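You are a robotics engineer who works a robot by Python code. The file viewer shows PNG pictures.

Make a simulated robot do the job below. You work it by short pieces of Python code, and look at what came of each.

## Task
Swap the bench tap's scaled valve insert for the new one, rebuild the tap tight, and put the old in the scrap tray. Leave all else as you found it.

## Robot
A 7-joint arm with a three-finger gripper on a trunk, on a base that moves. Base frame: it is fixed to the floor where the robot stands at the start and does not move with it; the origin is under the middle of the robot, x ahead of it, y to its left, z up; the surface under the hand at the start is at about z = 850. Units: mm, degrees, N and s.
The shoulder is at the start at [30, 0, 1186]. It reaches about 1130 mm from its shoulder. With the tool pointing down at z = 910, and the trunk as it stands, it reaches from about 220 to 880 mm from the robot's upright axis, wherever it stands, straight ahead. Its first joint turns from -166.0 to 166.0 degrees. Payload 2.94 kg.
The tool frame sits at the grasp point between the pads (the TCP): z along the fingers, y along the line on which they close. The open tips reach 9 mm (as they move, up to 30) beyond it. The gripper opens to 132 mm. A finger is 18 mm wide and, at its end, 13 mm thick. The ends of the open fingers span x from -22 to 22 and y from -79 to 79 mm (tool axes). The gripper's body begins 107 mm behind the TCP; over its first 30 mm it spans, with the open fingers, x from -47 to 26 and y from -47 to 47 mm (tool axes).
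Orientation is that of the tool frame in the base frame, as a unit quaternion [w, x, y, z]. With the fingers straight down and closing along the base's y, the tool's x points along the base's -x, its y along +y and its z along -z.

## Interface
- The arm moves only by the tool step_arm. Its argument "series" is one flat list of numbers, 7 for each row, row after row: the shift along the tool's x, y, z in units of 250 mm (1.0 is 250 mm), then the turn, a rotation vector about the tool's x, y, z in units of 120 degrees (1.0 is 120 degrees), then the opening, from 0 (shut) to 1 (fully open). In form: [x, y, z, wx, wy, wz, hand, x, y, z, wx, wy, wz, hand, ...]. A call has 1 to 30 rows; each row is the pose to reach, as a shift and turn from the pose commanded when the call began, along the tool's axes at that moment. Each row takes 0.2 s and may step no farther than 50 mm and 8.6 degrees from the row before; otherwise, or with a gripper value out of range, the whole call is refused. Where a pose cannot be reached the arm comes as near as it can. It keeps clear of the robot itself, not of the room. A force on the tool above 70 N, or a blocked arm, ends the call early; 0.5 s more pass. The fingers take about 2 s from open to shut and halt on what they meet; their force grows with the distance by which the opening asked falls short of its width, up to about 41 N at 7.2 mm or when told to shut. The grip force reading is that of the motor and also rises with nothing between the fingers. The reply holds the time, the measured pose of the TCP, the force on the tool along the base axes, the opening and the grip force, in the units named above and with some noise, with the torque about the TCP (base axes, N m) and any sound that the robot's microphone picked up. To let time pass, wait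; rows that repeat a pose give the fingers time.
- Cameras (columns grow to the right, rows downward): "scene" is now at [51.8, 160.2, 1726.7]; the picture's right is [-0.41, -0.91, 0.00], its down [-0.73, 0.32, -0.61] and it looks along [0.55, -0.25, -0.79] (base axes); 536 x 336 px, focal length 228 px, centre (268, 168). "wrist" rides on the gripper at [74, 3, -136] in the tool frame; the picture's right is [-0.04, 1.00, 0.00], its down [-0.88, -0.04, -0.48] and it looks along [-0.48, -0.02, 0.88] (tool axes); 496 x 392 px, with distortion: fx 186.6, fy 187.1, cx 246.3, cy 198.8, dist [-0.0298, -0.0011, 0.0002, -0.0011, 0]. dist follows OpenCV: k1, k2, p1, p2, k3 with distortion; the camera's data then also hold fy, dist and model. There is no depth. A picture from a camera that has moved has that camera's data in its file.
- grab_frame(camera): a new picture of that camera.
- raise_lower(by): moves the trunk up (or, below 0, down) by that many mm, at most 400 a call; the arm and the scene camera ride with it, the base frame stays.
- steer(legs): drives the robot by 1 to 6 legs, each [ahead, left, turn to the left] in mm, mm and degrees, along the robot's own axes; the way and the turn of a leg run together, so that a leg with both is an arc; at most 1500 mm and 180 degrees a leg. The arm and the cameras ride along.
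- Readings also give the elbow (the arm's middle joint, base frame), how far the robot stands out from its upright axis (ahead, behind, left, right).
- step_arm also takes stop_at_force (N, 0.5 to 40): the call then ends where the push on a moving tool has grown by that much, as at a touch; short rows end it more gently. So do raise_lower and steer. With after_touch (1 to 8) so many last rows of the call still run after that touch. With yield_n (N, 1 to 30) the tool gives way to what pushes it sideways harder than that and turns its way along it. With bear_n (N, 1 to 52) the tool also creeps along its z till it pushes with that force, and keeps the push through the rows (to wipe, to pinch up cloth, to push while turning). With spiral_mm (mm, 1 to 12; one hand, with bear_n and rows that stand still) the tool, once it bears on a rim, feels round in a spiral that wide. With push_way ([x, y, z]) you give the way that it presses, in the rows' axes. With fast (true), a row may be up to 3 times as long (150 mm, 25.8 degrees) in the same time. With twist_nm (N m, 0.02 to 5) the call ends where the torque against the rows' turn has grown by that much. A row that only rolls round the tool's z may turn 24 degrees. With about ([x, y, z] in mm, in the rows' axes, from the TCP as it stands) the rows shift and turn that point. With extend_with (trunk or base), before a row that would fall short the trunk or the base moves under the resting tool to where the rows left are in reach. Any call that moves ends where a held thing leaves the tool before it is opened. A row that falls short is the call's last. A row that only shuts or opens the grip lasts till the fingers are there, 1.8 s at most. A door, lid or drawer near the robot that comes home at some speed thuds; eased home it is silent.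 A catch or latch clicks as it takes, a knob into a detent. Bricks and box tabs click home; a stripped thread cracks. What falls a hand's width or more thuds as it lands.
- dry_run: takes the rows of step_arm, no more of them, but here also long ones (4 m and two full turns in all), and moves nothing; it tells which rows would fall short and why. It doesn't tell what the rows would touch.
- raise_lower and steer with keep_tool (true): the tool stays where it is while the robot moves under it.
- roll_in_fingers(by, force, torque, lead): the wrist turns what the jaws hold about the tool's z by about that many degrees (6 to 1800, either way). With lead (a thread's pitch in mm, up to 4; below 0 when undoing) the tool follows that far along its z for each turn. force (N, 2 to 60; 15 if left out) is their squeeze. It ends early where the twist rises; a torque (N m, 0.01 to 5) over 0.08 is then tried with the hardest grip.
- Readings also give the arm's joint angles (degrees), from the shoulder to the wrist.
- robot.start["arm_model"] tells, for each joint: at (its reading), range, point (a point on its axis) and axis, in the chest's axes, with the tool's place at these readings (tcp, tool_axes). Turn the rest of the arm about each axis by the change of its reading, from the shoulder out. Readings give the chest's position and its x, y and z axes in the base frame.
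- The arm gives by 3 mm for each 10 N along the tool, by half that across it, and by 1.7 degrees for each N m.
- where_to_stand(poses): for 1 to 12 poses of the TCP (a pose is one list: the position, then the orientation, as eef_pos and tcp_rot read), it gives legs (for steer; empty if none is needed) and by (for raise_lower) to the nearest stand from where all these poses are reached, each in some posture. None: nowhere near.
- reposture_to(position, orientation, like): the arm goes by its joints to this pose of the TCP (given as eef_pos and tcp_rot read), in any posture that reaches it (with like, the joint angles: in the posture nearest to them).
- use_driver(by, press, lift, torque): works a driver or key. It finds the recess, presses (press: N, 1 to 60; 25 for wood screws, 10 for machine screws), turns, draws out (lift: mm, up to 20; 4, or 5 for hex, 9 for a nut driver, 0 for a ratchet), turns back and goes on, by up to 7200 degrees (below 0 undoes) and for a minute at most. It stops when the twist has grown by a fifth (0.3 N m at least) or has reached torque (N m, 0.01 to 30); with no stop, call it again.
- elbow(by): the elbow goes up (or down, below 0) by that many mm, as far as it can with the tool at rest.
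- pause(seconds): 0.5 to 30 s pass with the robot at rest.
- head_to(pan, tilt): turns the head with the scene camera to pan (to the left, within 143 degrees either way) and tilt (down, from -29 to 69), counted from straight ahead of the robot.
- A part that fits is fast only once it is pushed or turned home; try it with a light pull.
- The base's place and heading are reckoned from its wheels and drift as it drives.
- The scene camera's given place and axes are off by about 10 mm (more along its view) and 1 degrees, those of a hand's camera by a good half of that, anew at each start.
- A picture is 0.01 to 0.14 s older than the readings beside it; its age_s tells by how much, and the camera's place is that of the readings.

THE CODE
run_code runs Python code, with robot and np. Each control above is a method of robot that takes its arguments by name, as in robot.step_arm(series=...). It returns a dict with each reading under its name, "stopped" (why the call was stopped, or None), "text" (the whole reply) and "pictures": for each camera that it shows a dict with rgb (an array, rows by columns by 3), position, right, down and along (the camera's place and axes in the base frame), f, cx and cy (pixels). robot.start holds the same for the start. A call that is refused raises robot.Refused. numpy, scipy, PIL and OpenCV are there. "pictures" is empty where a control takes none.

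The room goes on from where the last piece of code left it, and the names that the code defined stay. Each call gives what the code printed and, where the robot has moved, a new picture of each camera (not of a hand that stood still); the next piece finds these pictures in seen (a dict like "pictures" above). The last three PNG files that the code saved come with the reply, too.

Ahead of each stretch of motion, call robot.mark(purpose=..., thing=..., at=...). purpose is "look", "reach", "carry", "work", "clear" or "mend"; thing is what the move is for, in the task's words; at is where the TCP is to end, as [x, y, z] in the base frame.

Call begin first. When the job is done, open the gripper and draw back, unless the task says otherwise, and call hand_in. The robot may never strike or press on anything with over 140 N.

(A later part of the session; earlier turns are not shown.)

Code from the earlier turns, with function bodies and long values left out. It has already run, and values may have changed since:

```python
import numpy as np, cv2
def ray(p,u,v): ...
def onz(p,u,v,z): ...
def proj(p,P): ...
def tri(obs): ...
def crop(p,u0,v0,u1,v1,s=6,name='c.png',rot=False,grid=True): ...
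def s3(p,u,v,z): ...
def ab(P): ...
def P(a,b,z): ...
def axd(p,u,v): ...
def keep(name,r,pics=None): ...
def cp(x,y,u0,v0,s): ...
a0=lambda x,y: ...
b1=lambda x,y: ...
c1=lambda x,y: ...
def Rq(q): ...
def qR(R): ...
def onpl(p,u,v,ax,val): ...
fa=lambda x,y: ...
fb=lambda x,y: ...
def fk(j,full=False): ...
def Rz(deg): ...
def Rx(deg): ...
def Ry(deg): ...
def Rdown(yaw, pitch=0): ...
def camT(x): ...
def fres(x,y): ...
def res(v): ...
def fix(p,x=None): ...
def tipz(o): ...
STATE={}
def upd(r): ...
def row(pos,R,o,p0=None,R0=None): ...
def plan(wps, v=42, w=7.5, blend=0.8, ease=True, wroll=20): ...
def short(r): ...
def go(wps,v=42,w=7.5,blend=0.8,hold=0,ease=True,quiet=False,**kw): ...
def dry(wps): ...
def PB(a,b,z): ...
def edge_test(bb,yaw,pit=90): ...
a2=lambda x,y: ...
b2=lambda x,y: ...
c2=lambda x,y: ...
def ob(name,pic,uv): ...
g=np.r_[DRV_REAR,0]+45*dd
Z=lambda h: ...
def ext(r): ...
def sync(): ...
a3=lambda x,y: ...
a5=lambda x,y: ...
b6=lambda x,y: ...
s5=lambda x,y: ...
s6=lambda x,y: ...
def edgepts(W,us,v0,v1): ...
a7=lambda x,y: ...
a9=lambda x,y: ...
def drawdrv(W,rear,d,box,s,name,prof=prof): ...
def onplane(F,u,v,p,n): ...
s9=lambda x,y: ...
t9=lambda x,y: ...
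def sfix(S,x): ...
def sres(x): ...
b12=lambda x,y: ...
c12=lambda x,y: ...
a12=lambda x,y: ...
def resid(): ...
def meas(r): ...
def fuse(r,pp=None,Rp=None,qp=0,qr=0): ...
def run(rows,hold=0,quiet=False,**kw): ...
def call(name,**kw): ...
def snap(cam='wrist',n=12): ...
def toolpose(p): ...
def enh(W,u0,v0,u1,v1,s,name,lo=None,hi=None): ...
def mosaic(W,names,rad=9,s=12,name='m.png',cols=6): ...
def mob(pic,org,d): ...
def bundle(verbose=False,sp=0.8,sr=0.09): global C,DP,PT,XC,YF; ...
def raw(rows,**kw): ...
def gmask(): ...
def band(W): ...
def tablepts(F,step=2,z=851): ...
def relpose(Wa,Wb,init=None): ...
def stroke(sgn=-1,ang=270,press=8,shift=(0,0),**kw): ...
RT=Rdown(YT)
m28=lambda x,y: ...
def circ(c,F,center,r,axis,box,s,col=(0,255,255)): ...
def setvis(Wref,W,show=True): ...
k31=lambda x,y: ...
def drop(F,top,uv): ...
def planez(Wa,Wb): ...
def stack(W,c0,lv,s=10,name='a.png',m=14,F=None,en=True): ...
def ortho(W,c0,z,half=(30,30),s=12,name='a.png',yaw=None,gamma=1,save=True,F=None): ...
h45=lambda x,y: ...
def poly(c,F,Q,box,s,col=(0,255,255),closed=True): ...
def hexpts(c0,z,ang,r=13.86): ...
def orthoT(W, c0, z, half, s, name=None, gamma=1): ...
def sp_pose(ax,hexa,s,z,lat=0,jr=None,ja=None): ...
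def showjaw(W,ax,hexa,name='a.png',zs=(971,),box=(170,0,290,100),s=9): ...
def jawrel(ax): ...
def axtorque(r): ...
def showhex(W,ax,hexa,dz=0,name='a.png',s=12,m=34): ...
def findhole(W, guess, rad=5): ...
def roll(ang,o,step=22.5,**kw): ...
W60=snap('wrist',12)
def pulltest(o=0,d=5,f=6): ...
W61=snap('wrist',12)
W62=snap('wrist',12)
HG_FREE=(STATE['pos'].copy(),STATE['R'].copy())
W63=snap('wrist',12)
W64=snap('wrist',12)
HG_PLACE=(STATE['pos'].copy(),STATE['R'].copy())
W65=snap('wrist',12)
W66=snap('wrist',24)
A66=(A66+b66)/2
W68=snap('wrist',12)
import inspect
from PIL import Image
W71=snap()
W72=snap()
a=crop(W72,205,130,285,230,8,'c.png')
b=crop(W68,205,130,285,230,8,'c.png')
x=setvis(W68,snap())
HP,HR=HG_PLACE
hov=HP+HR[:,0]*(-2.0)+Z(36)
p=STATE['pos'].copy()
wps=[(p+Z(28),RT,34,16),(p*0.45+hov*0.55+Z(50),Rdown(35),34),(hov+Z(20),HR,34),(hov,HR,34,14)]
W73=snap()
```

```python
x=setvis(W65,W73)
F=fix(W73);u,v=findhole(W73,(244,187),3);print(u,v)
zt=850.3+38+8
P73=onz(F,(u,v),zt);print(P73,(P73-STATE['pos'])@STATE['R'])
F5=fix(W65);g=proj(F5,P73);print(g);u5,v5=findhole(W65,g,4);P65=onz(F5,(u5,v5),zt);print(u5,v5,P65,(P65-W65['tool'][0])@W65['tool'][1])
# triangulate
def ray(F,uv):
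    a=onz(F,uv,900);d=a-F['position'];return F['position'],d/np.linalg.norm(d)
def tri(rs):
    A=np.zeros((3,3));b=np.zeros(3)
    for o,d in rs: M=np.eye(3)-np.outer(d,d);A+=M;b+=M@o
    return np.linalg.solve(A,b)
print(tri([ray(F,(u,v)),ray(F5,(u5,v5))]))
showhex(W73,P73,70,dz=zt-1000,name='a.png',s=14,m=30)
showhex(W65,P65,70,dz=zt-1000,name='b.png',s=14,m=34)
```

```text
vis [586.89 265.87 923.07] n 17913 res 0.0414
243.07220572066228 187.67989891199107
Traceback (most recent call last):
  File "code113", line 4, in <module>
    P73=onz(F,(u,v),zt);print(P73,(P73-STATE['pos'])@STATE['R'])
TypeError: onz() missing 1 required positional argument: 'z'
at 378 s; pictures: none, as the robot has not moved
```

```python
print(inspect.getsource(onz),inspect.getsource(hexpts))
P73=onz(F,u,v,zt);print(P73,(P73-STATE['pos'])@STATE['R'])
F5=fix(W65);g=proj(F5,P73);print(g);u5,v5=findhole(W65,g,4);P65=onz(F5,u5,v5,zt);print(u5,v5,P65,(P65-W65['tool'][0])@W65['tool'][1])
def rayof(F,uv):
    a=onz(F,uv[0],uv[1],900);d=a-F['position'];return F['position'],d/np.linalg.norm(d)
def tri2(rs):
    A=np.zeros((3,3));b=np.zeros(3)
    for o,d in rs: M=np.eye(3)-np.outer(d,d);A+=M;b+=M@o
    return np.linalg.solve(A,b)
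print(tri2([rayof(F,(u,v)),rayof(F5,(u5,v5))]))
showhex(W73,P73,70,dz=zt-1000,name='a.png',s=14,m=30)
showhex(W65,P65,70,dz=zt-1000,name='b.png',s=14,m=34)
```

```text
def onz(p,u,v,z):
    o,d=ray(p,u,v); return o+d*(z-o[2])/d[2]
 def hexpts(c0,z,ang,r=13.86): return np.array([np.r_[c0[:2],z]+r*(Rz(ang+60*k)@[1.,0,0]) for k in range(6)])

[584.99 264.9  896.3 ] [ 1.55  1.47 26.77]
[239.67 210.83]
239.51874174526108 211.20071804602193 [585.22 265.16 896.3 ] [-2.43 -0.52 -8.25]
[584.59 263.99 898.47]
at 378 s; pictures: a.png, b.png
```

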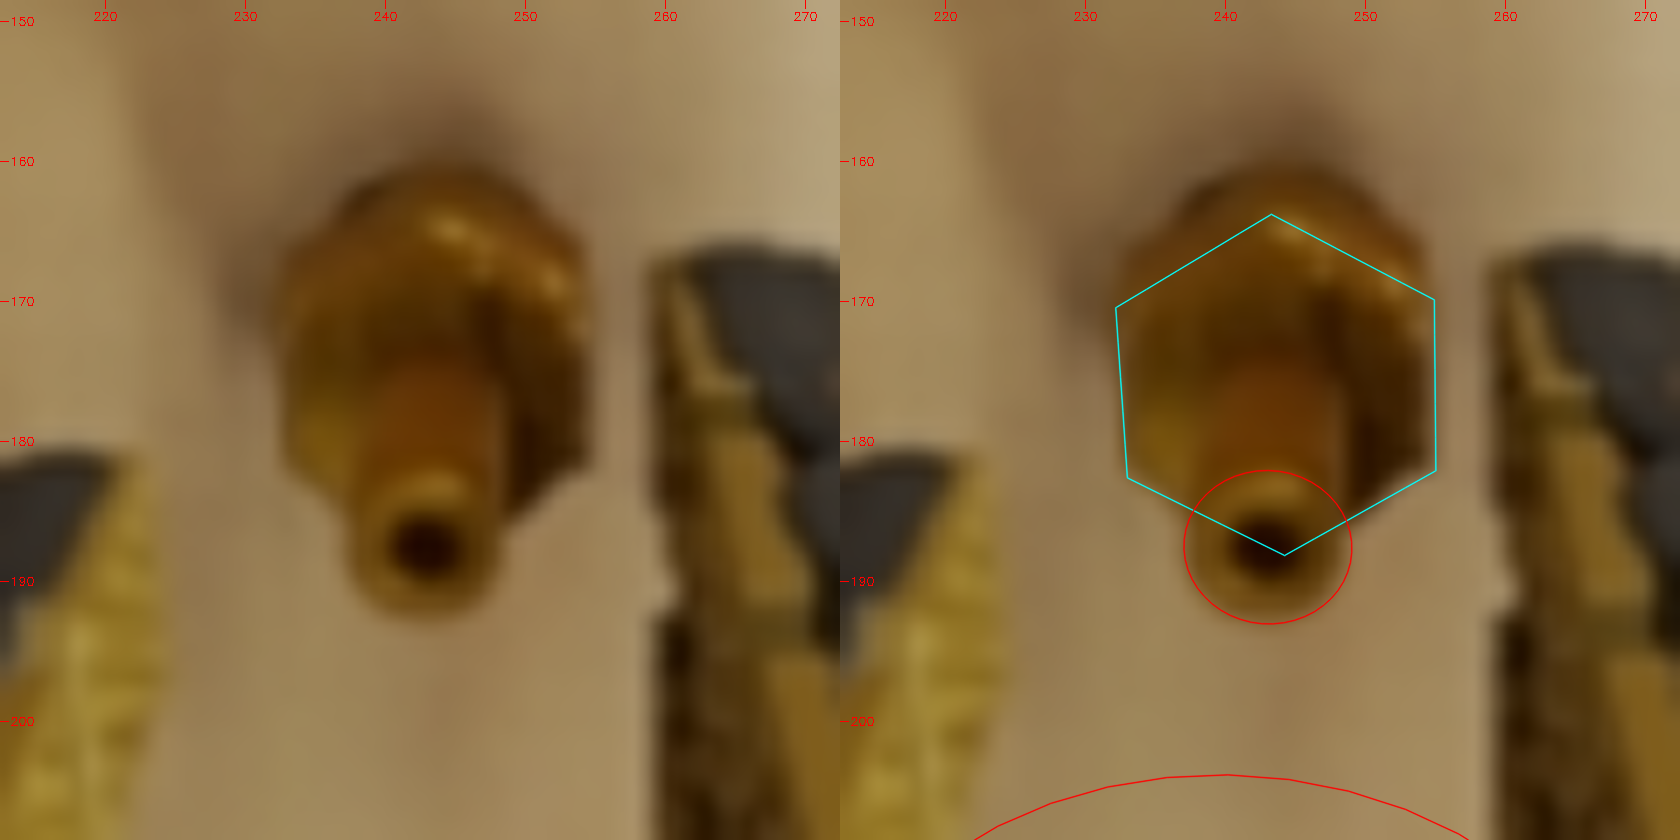

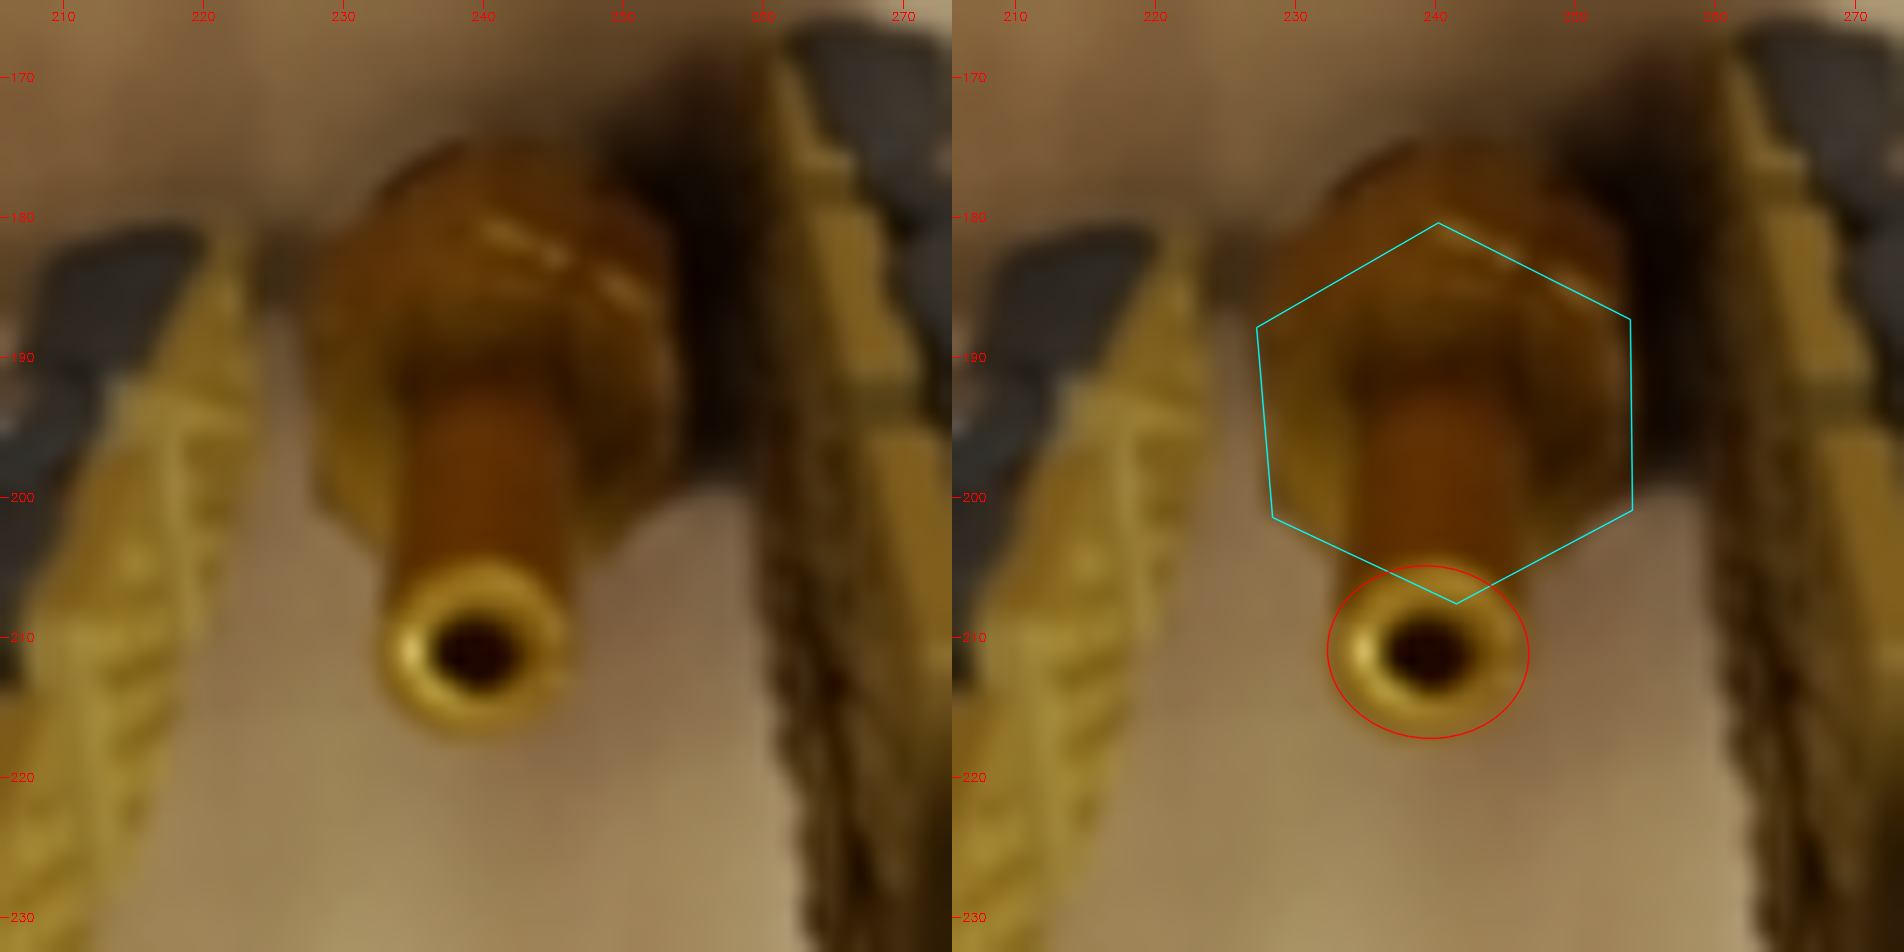

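```python
g=np.r_[((P73+P65)/2)[:2],888.3]-0.5*HR[:,1]
robot.mark(purpose='reach',thing='headgear',at=[float(v) for v in g])
r=go([(g+Z(22),HR,34,12),(g,HR,34,8)],hold=1)
W74=snap();x=relpose(W65,W74);print(x[0],x[3])
F=fix(W74);u,v=findhole(W74,proj(F,P73),4);P=onz(F,u,v,zt);print((P-STATE['pos'])@STATE['R'])
showhex(W74,P,70,dz=zt-1000,name='b.png',s=12,m=34)
```

```text
time_s: 379.8 | eef_pos: [585.8, 265.5, 888.3] | force: [-0.2, -0.7, 0.2] | torque: [0.01, -0.02, 0.0] | opening: 33.6 | finger_force: 0.0 | joint angles: [-15.6, -3.4, 48.5, 118.4, -0.5, 16.3, -76.2] | joints allow a turn about the tool's z of: [240.0, -90.0]
   at [585.89 265.19 888.34] meas-at [0.7 0.7 0.1] rot err [0.01 0.02 0.03]
[586.68 265.68 888.05] 0.015584639059214126
[ 1.    1.43 -7.96]
at 380 s; pictures: scene, wrist, b.png
```

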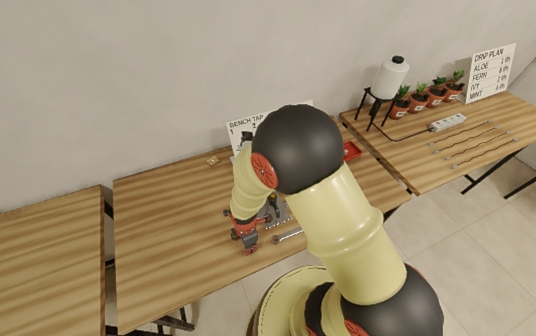

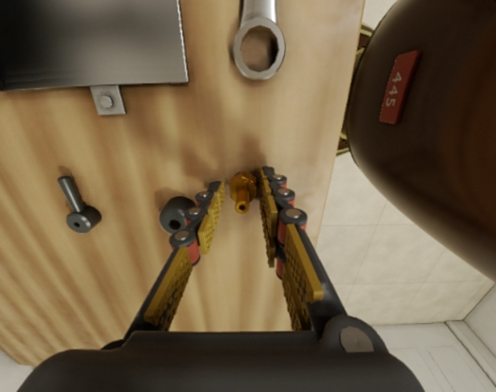

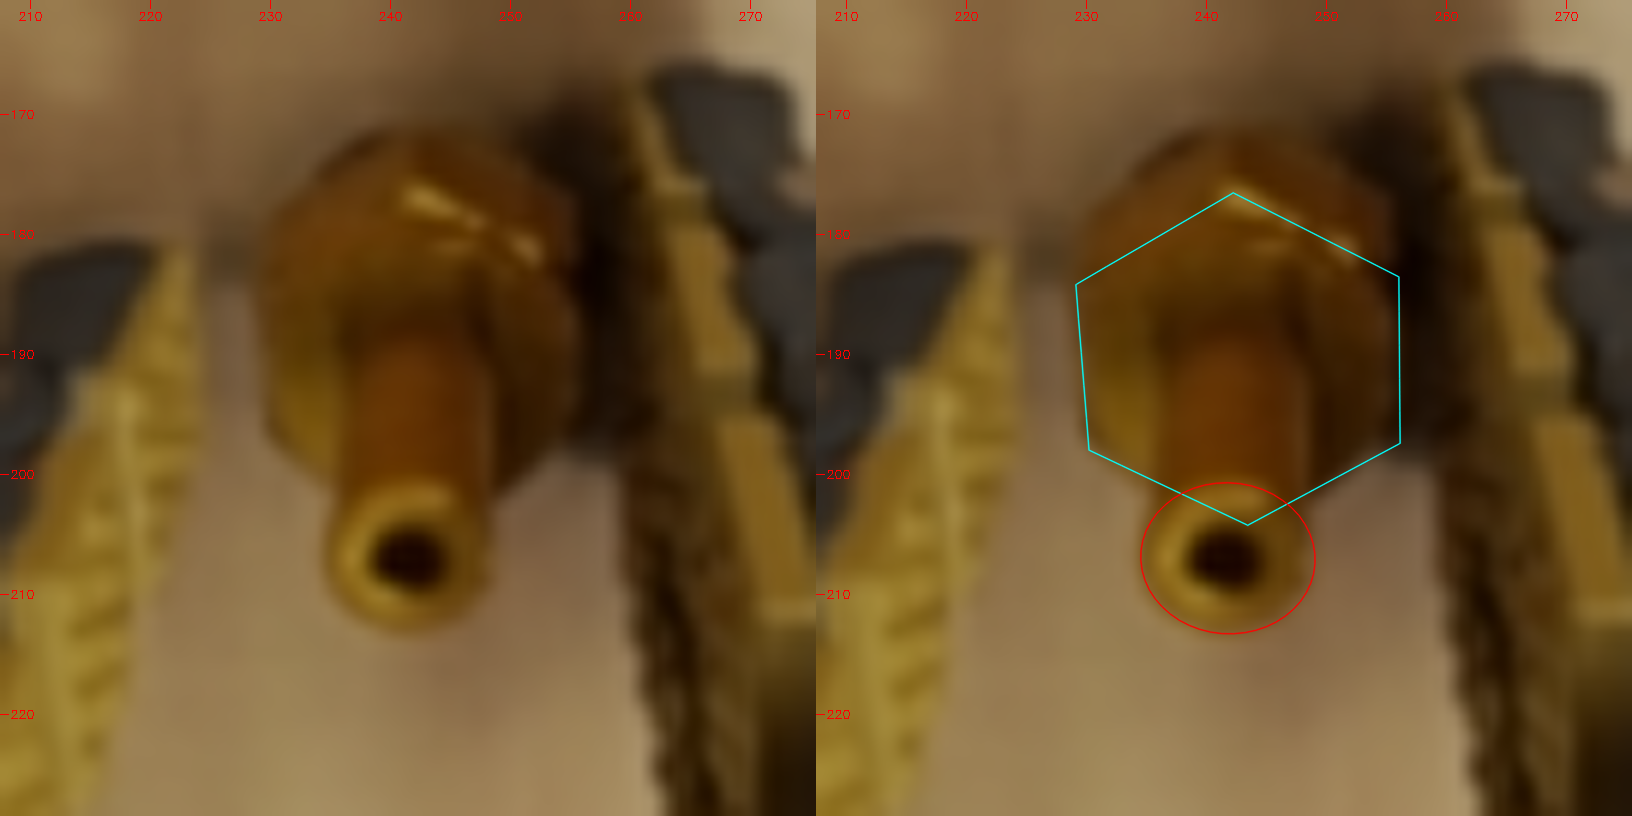

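```python
r=raw([[0.9,0.7,0,0,0,0,34],[0.9,0.7,0,0,0,0,0]])
W75=snap();x=setvis(W65,W75)
F=fix(W75);u,v=findhole(W75,proj(F,P73),4);P=onz(F,u,v,zt);HG_T=(P-STATE['pos'])@STATE['R'];print(u,v,HG_T)
showhex(W75,P,70,dz=zt-1000,name='b.png',s=12,m=34)
print(HG_FREE, W63['tool'], W62['tool'],W61['tool'],W60['tool'])
```

```text
time_s: 380.9 | eef_pos: [585.7, 264.5, 888.6] | force: [-0.5, -0.6, -0.5] | torque: [0.0, 0.03, 0.0] | opening: 24.1 | finger_force: 32.2 | joint angles: [-15.4, -3.5, 48.6, 118.5, -0.7, 16.2, -76.1] | joints allow a turn about the tool's z of: [240.0, -90.0]
   at [585.5 265.6 888.5] yaw 70.1 lean [ 0.03 -0.21]
   vis [584.99 264.97 887.86] n 17376 res 0.0143
239.56868611318873 208.69471453502865 [-0.05 -0.35 -8.44]
(array([ 634.98,   85.36, 1005.43]), array([[ 0.51, -0.86, -0.  ],
       [-0.86, -0.51,  0.  ],
       [-0.  , -0.  , -1.  ]])) (array([ 634.6 ,   84.92, 1039.03]), array([[ 0.51, -0.86, -0.  ],
       [-0.86, -0.51,  0.  ],
       [-0.  , -0.  , -1.  ]])) (array([ 634.98,   85.36, 1005.43]), array([[ 0.51, -0.86, -0.  ],
       [-0.86, -0.51,  0.  ],
       [-0.  , -0.  , -1.  ]])) (array([635.37,  85.64, 995.09]), array([[ 0.51, -0.86, -0.  ],
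       [-0.86, -0.51,  0.  ],
       [-0.  ,  0.  , -1.  ]])) (array([633.75,  88.09, 993.21]), array([[ 0.51, -0.86, -0.01],
       [-0.86, -0.51,  0.01],
       [-0.01,  0.  , -1.  ]]))
at 381 s; pictures: scene, wrist, b.png
```

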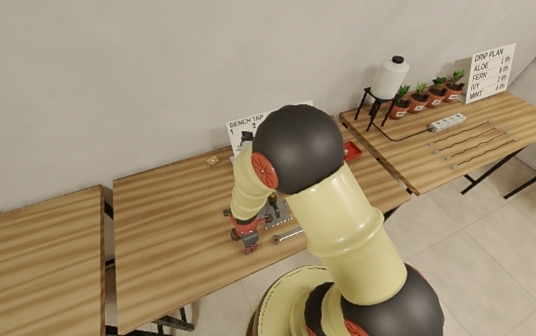

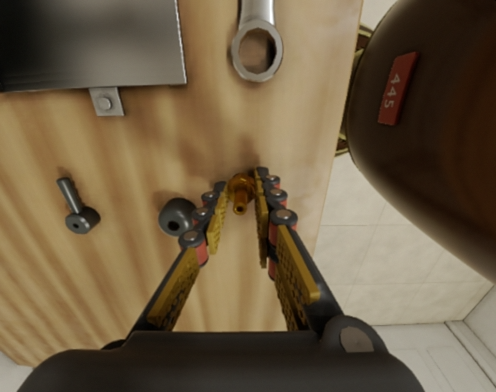

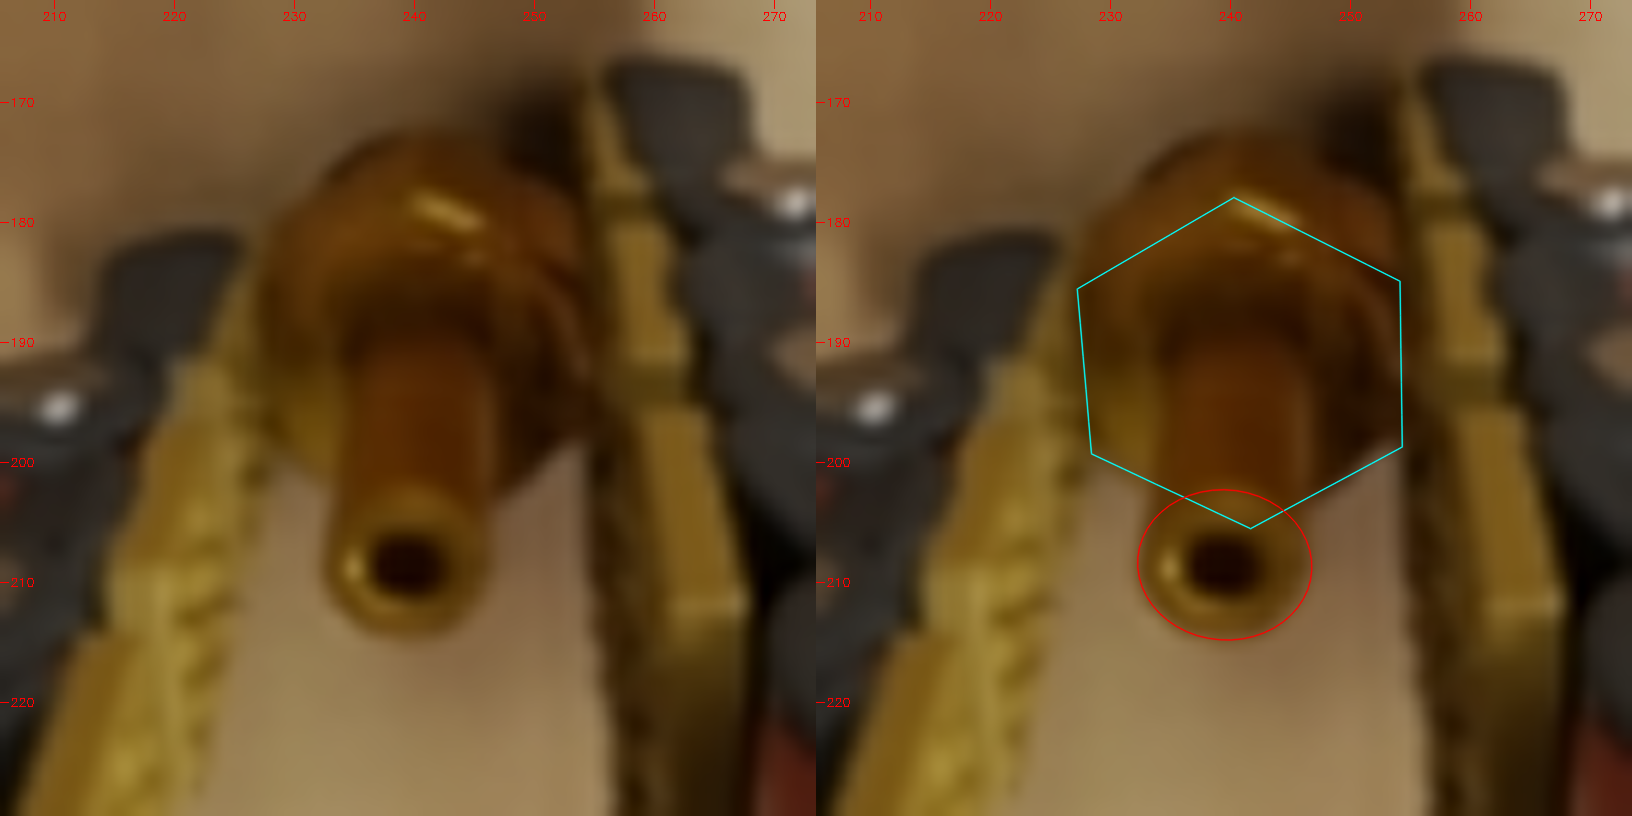

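```python
R121=Rdown(121)
p=STATE['pos'].copy();hov=np.array([634.5,85.2,1024.])
robot.mark(purpose='carry',thing='headgear',at=[634.5,85.2,997.5])
wps=[(p+Z(30),HR,0,18),(p*0.65+hov*0.35+Z(90),Rdown(90),0),(hov+Z(22),R121,0),(hov,R121,0,12)]
print([ab(w[0]).round(0) for w in wps])
r=go(wps,hold=2)
W76=snap();x=setvis(W63,W76);x2=relpose(W62,W76);print(x2[0],x2[3])
a=crop(W76,200,135,285,235,7,'c.png');b=crop(W63,200,135,285,235,7,'c.png');c=crop(W62,200,135,285,235,7,'c.png')
Image.fromarray(np.hstack([a,b,c])).save('c.png')
```

```text
[array([435., 472., 918.]), array([ 475.,  421., 1026.]), array([ 551.,  326., 1046.]), array([ 551.,  326., 1024.])]
time_s: 384.0 | eef_pos: [634.1, 84.8, 1024.6] | force: [-0.2, 0.0, -0.9] | mean force: [-0.37, 0.12, -0.74] | torque: [0.03, 0.01, 0.0] | opening: 24.1 | finger_force: 41.3 | joint angles: [8.0, -3.1, 34.3, 108.8, 0.2, 39.9, -151.1] | joints allow a turn about the tool's z of: [320.0, -20.0]
   at [ 634.91   85.14 1024.27] meas-at [ 0. -0.  0.] rot err [ 0.09 -0.19  0.2 ]
   vis [ 636.32   84.56 1024.31] n 15131 res 0.009
[ 635.1    85.89 1024.68] 0.010293497432048401
at 384 s; pictures: scene, wrist, c.png
```

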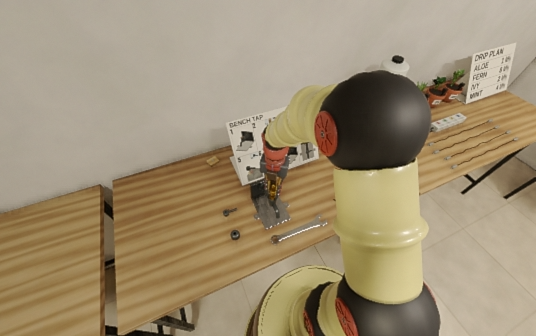

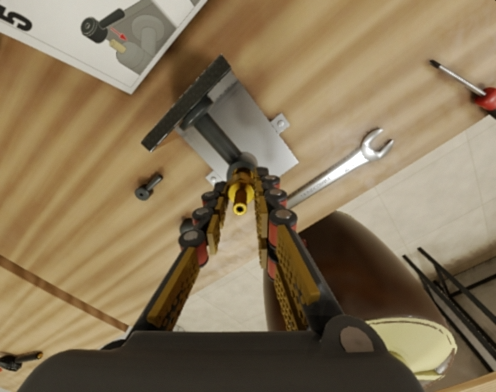

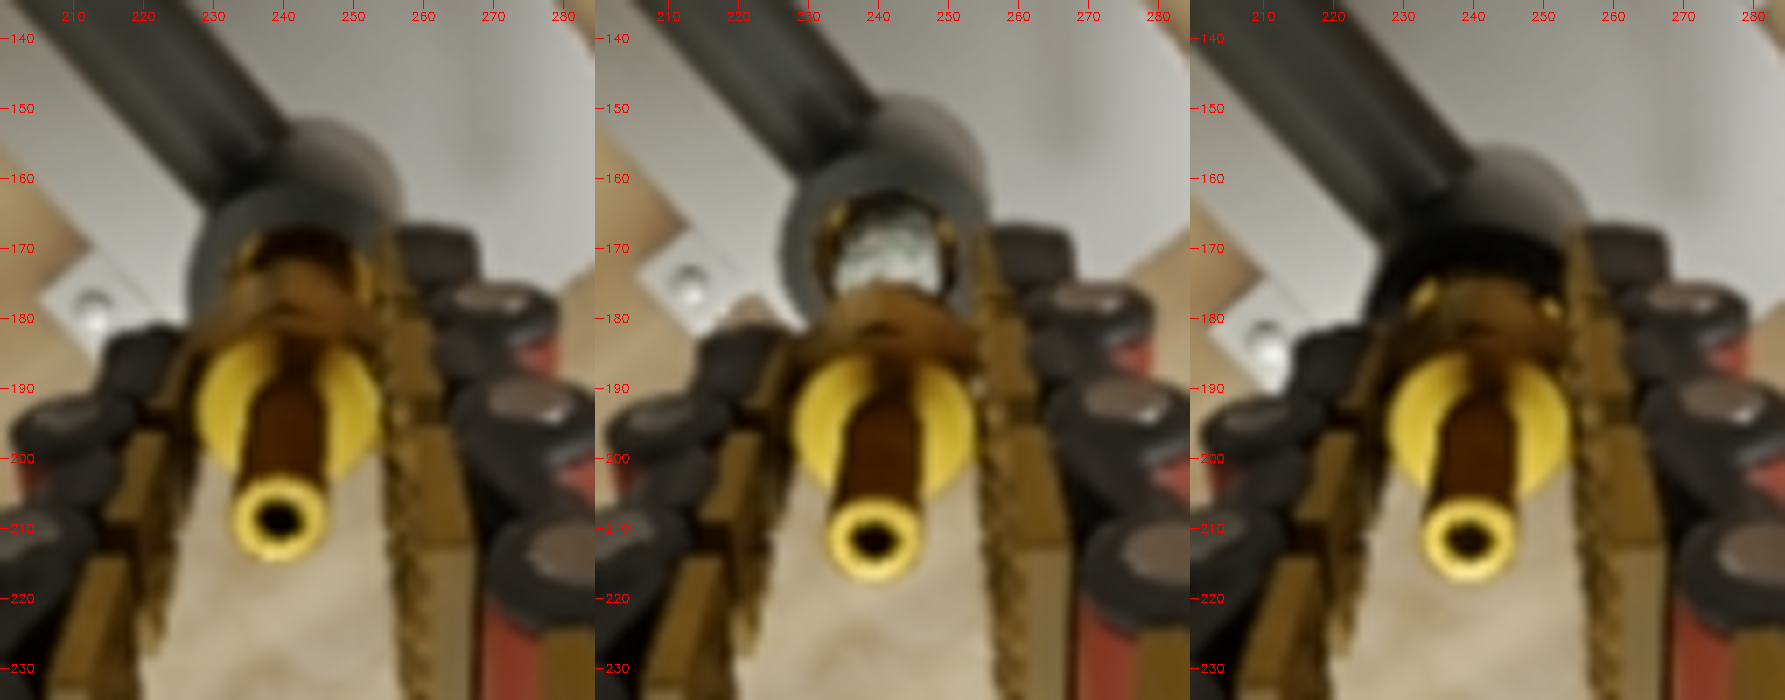

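```python
from scipy.ndimage import map_coordinates
from scipy.optimize import minimize
def edgefit(W,c0,items,verbose=True):
    # items: (r,z,ang0,ang1 in base deg,sign) ; maximise the radial brightness step
    F=fix(W);g=W['f32'].mean(2)
    def sc(c):
        s=0
        for r,z,a0,a1,sg,wt in items:
            an=np.radians(np.linspace(a0,a1,40));e=np.c_[np.cos(an),np.sin(an),0*an]
            vi=map_coordinates(g,proj(F,np.r_[c[:2],z]+e*(r-0.8))[:,::-1].T,order=1);vo=map_coordinates(g,proj(F,np.r_[c[:2],z]+e*(r+0.8))[:,::-1].T,order=1)
            s+=wt*sg*np.mean(np.log(vo+5)-np.log(vi+5))
        return -s
    s=minimize(sc,np.array(c0[:2],float),method='Nelder-Mead',options=dict(initial_simplex=np.array(c0[:2])+np.array([[0,0],[1,0],[0,1.]])))
    return s.x,s.fun
def showax(W,ax,s=10,m=30):
    F=fix(W);u,v=proj(F,np.r_[ax[:2],960.5]);box=(int(u-m),int(v-m),int(u+m),int(v+m));c=enh(W,*box,s,'c.png',lo=0,hi=170).copy()
    for r,z,col in[(18.5,960.5,(255,0,0)),(11.3,960.5,(0,255,255))]: circ(c,F,np.r_[ax[:2],z],r,[0,0,1],box,s,col)
    return c
ims=[showax(W66,A66)]
for W in (W76,W63):
    c,f=edgefit(W,(634.5,86),[(11.3,960.5,-59-50,-59+50,1,1),(18.5,960.5,-59-95,-59-50,1,1),(18.5,960.5,-59+10,-59+70,1,0.5)])
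    print(c,f,(np.r_[c,960.5]-W['tool'][0])@W['tool'][1]);ims.append(showax(W,c))
Image.fromarray(np.hstack(ims)).save('c.png')
```

```text
[633.86  86.1 ] -0.7110543585956562 [-2.25  1.55 63.81]
[634.9   86.41] -0.5837618906071644 [-0.81 -1.02 78.53]
at 384 s; pictures: c.png
```

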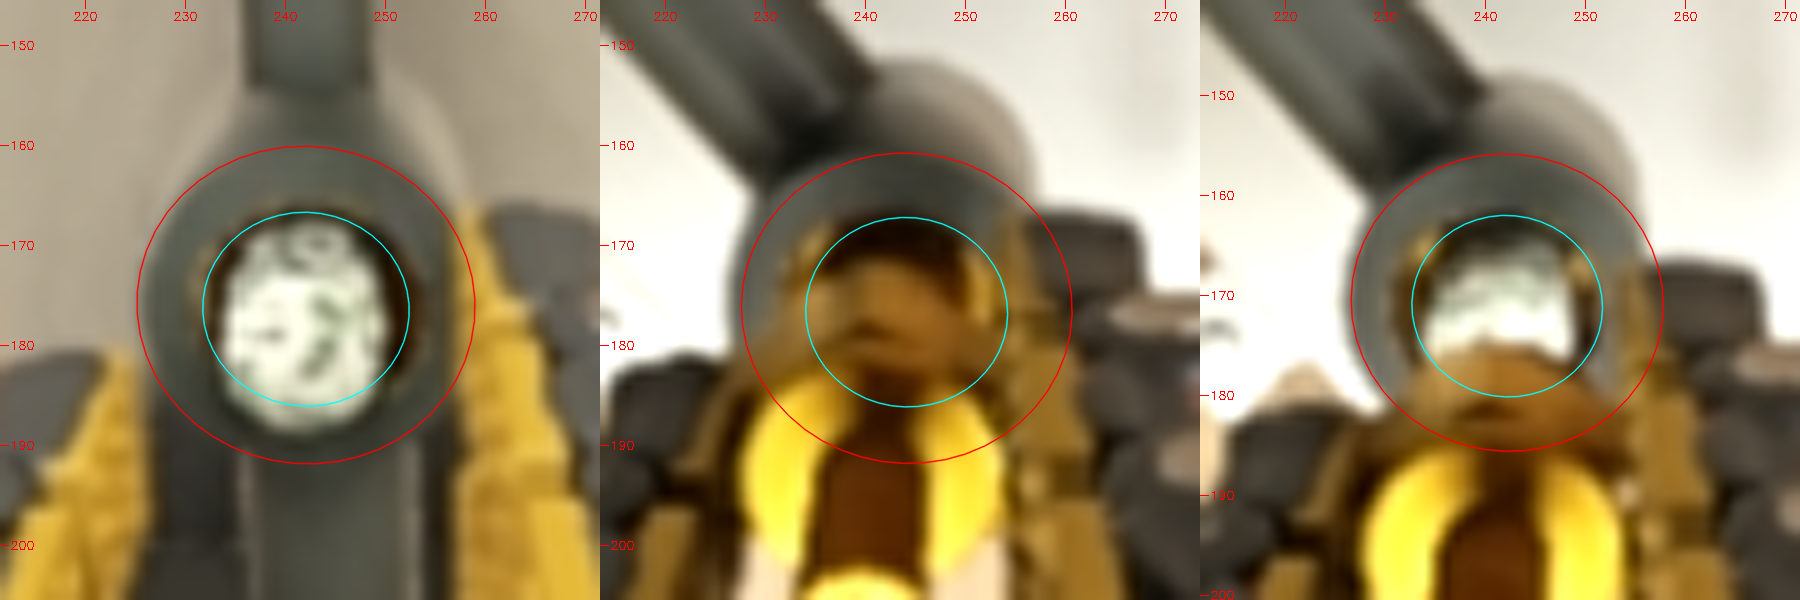

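```python
t=np.array([635.35,86.4,0])
robot.mark(purpose='carry',thing='headgear',at=[635.35,86.4,997.5])
r=go([(t+Z(1014),R121,0,5),(t+Z(994),R121,0,2.5)],ease=False,blend=0,stop_at_force=3)
W77=snap();x=relpose(W62,W77);print(x[0],x[3]);x=relpose(W76,W77);print(x[0],x[3])
a=crop(W77,200,135,285,235,7,'c.png');b=crop(W61,200,135,285,235,7,'c.png');c=crop(W62,200,135,285,235,7,'c.png')
Image.fromarray(np.hstack([a,b,c])).save('c.png')
```

```text
time_s: 385.5 | eef_pos: [634.9, 87.2, 1011.9] | force: [-0.7, 0.7, 0.5] | torque: [0.03, 0.02, -0.02] | opening: 24.1 | finger_force: 41.1 | joint angles: [7.6, -2.5, 35.2, 109.0, -0.4, 38.2, -150.4] | joints allow a turn about the tool's z of: [320.0, -20.0] | stopped in row 5: the force on the tool changed by as much as was asked; the commanded pose now lies on the row's line, as far along as the tool got
   at [ 635.79   85.69 1011.78] meas-at [-0.6  1.6  0.1] rot err [-0.07 -0.   -0.04]
[ 634.3    87.51 1012.62] 0.00866155042083161
[ 635.6    86.18 1012.24] 0.008181965293602168
at 386 s; pictures: scene, wrist, c.png
```

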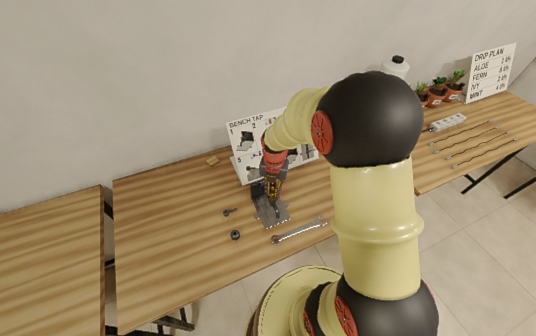

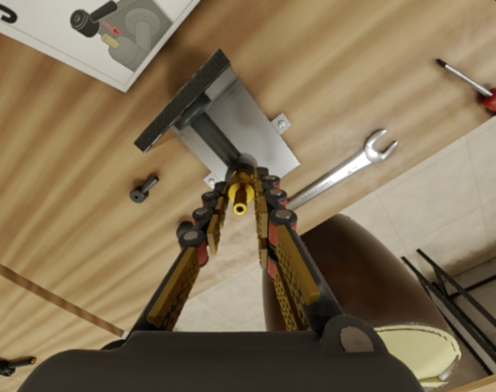

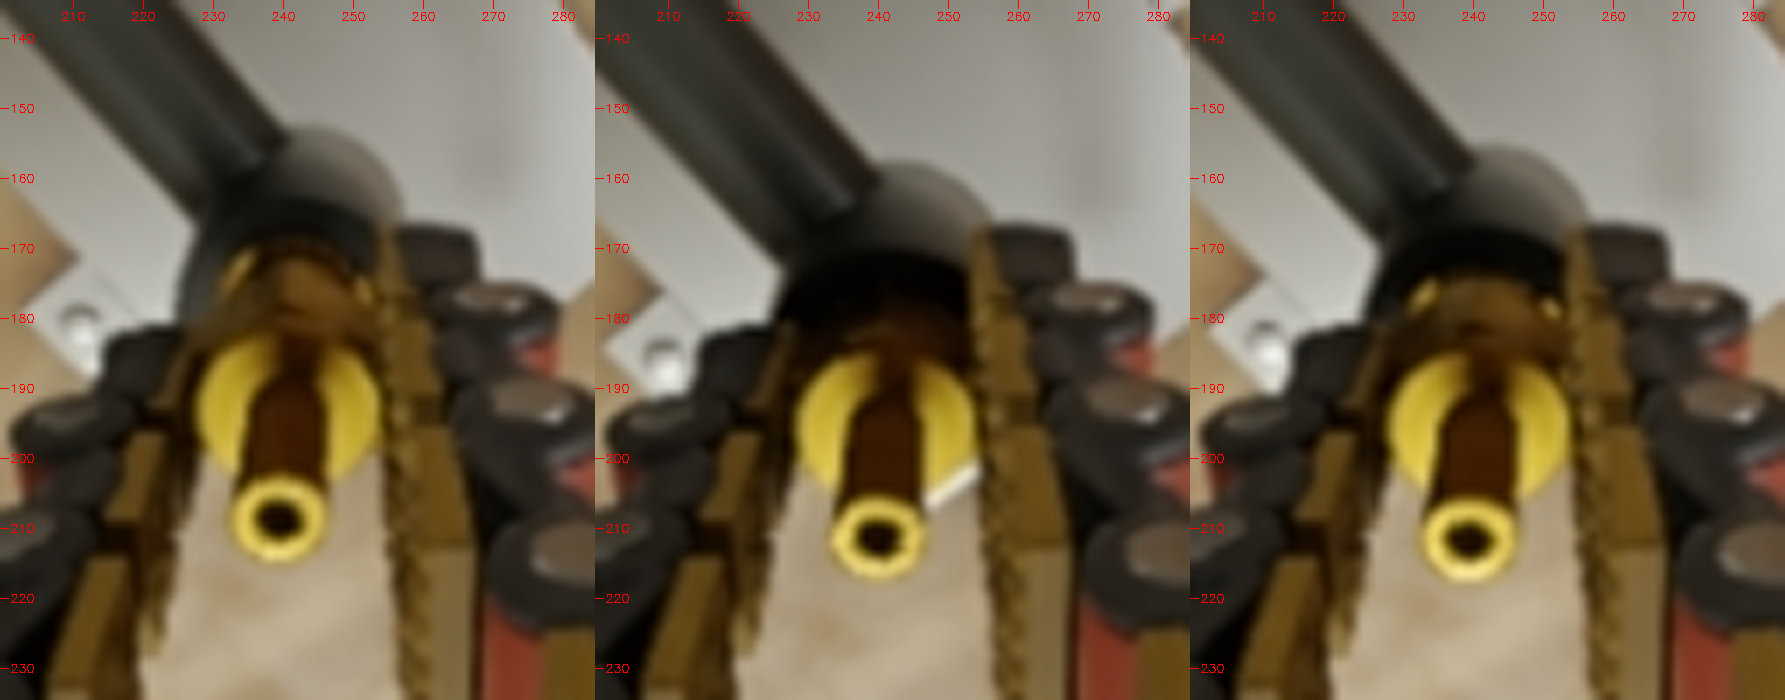

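```python
x=setvis(W76,W77)
def showhg(W,ax,ht=(0,0),s=14,m=26,hi=150):
    F=fix(W);u,v=proj(F,np.r_[ax[:2],960.5]);box=(int(u-m),int(v-m),int(u+m),int(v+m));c=enh(W,*box,s,'c.png',lo=0,hi=hi).copy();c0=c.copy()
    for r,z,col in[(18.0,960.5,(255,0,0)),(12.3,960.5,(0,255,255))]: circ(c,F,np.r_[ax[:2],z],r,[0,0,1],box,s,col)
    p,R=W['tool'];circ(c,F,p+R@[ht[0],ht[1],37.6],11,[0,0,1],box,s,(0,255,0))
    return np.vstack([c0,c])
Image.fromarray(np.hstack([showhg(W77,np.array([635.35,86.4]),s=11),showhg(W76,np.array([635.35,86.4]),s=11),showhg(W63,np.array([635.35,86.4]),(-2.5,0),s=11)])).save('c.png')
```

```text
vis [ 635.6    86.18 1012.24] n 15440 res 0.0082
at 386 s; pictures: c.png
```

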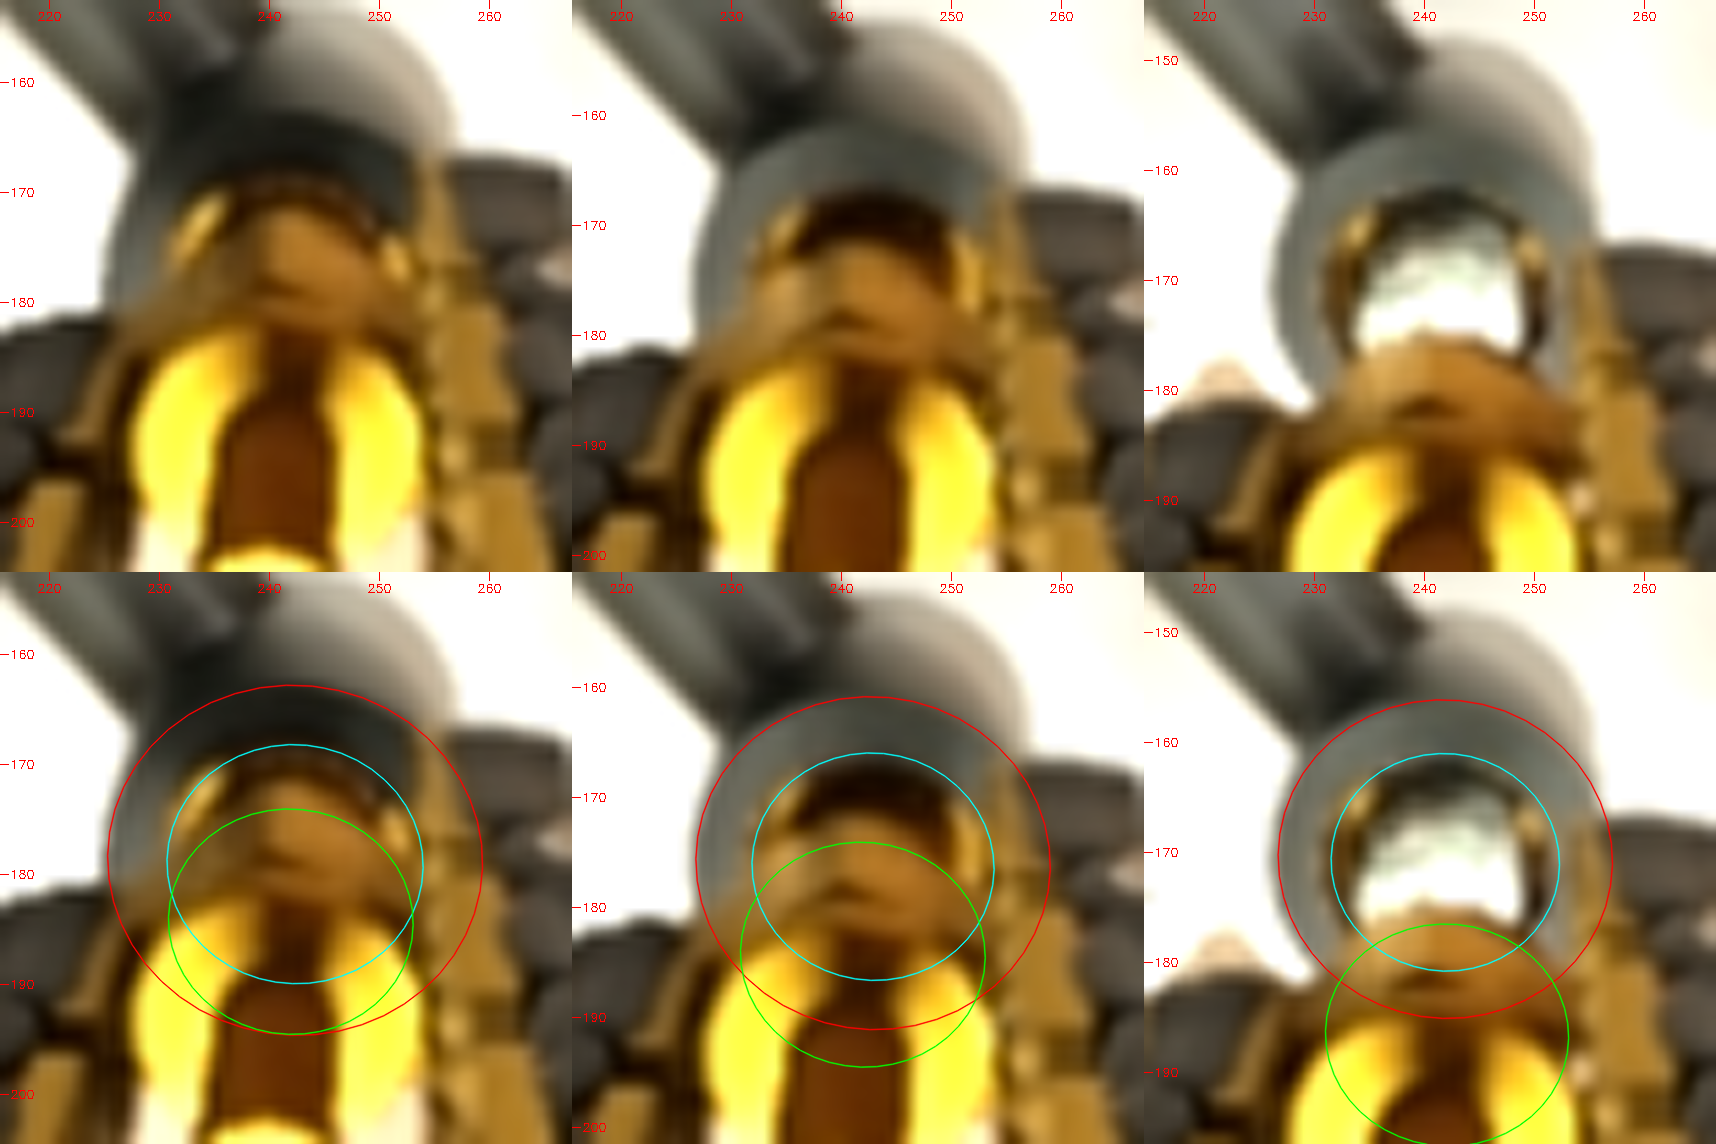

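```python
ims=[]
for W in (W75,W76,W77,W62,W63,W64):
    u,v=findhole(W,(239.5,210),4);print(round(u,2),round(v,2))
    ims.append(enh(W,220,160,262,220,8,'c.png',lo=0,hi=170))
Image.fromarray(np.vstack([np.hstack(ims[:3]),np.hstack(ims[3:])])).resize((1512,1440)).save('c.png')
for W in (W75,W76,W77,W62,W63,W64):
    print(W['f32'][166:186,240:244,0].mean(1).round(0))
```

```text
239.57 208.69
239.45 208.79
239.46 208.8
239.4 211.76
239.41 211.77
239.6 211.56
[107. 101.  97.  94.  91.  87.  80.  72.  72.  74.  77.  84. 111. 133. 111.  92.  90.  76.  69.  64.]
[ 41.  30.  18.  16.  18.  33.  65.  88.  95.  98. 101.  96.  79.  66.  81.  82.  66.  50.  45.  43.]
[15. 14. 22. 35. 37. 42. 71. 90. 94. 95. 95. 91. 77. 65. 77. 78. 65. 52. 48. 46.]
[36. 19.  9.  8.  7.  6.  8. 19. 41. 72. 84. 85. 86. 85. 77. 60. 54. 66. 65. 59.]
[ 66.  91. 123. 135. 143. 160. 174. 180. 168. 124. 106. 111. 112. 110.  99.  74.  65.  79.  75.  63.]
[111. 106. 100.  96.  90.  84.  77.  72.  68.  65.  70.  75.  77.  81.  93. 108. 106.  88.  86.  87.]
at 386 s; pictures: c.png
```

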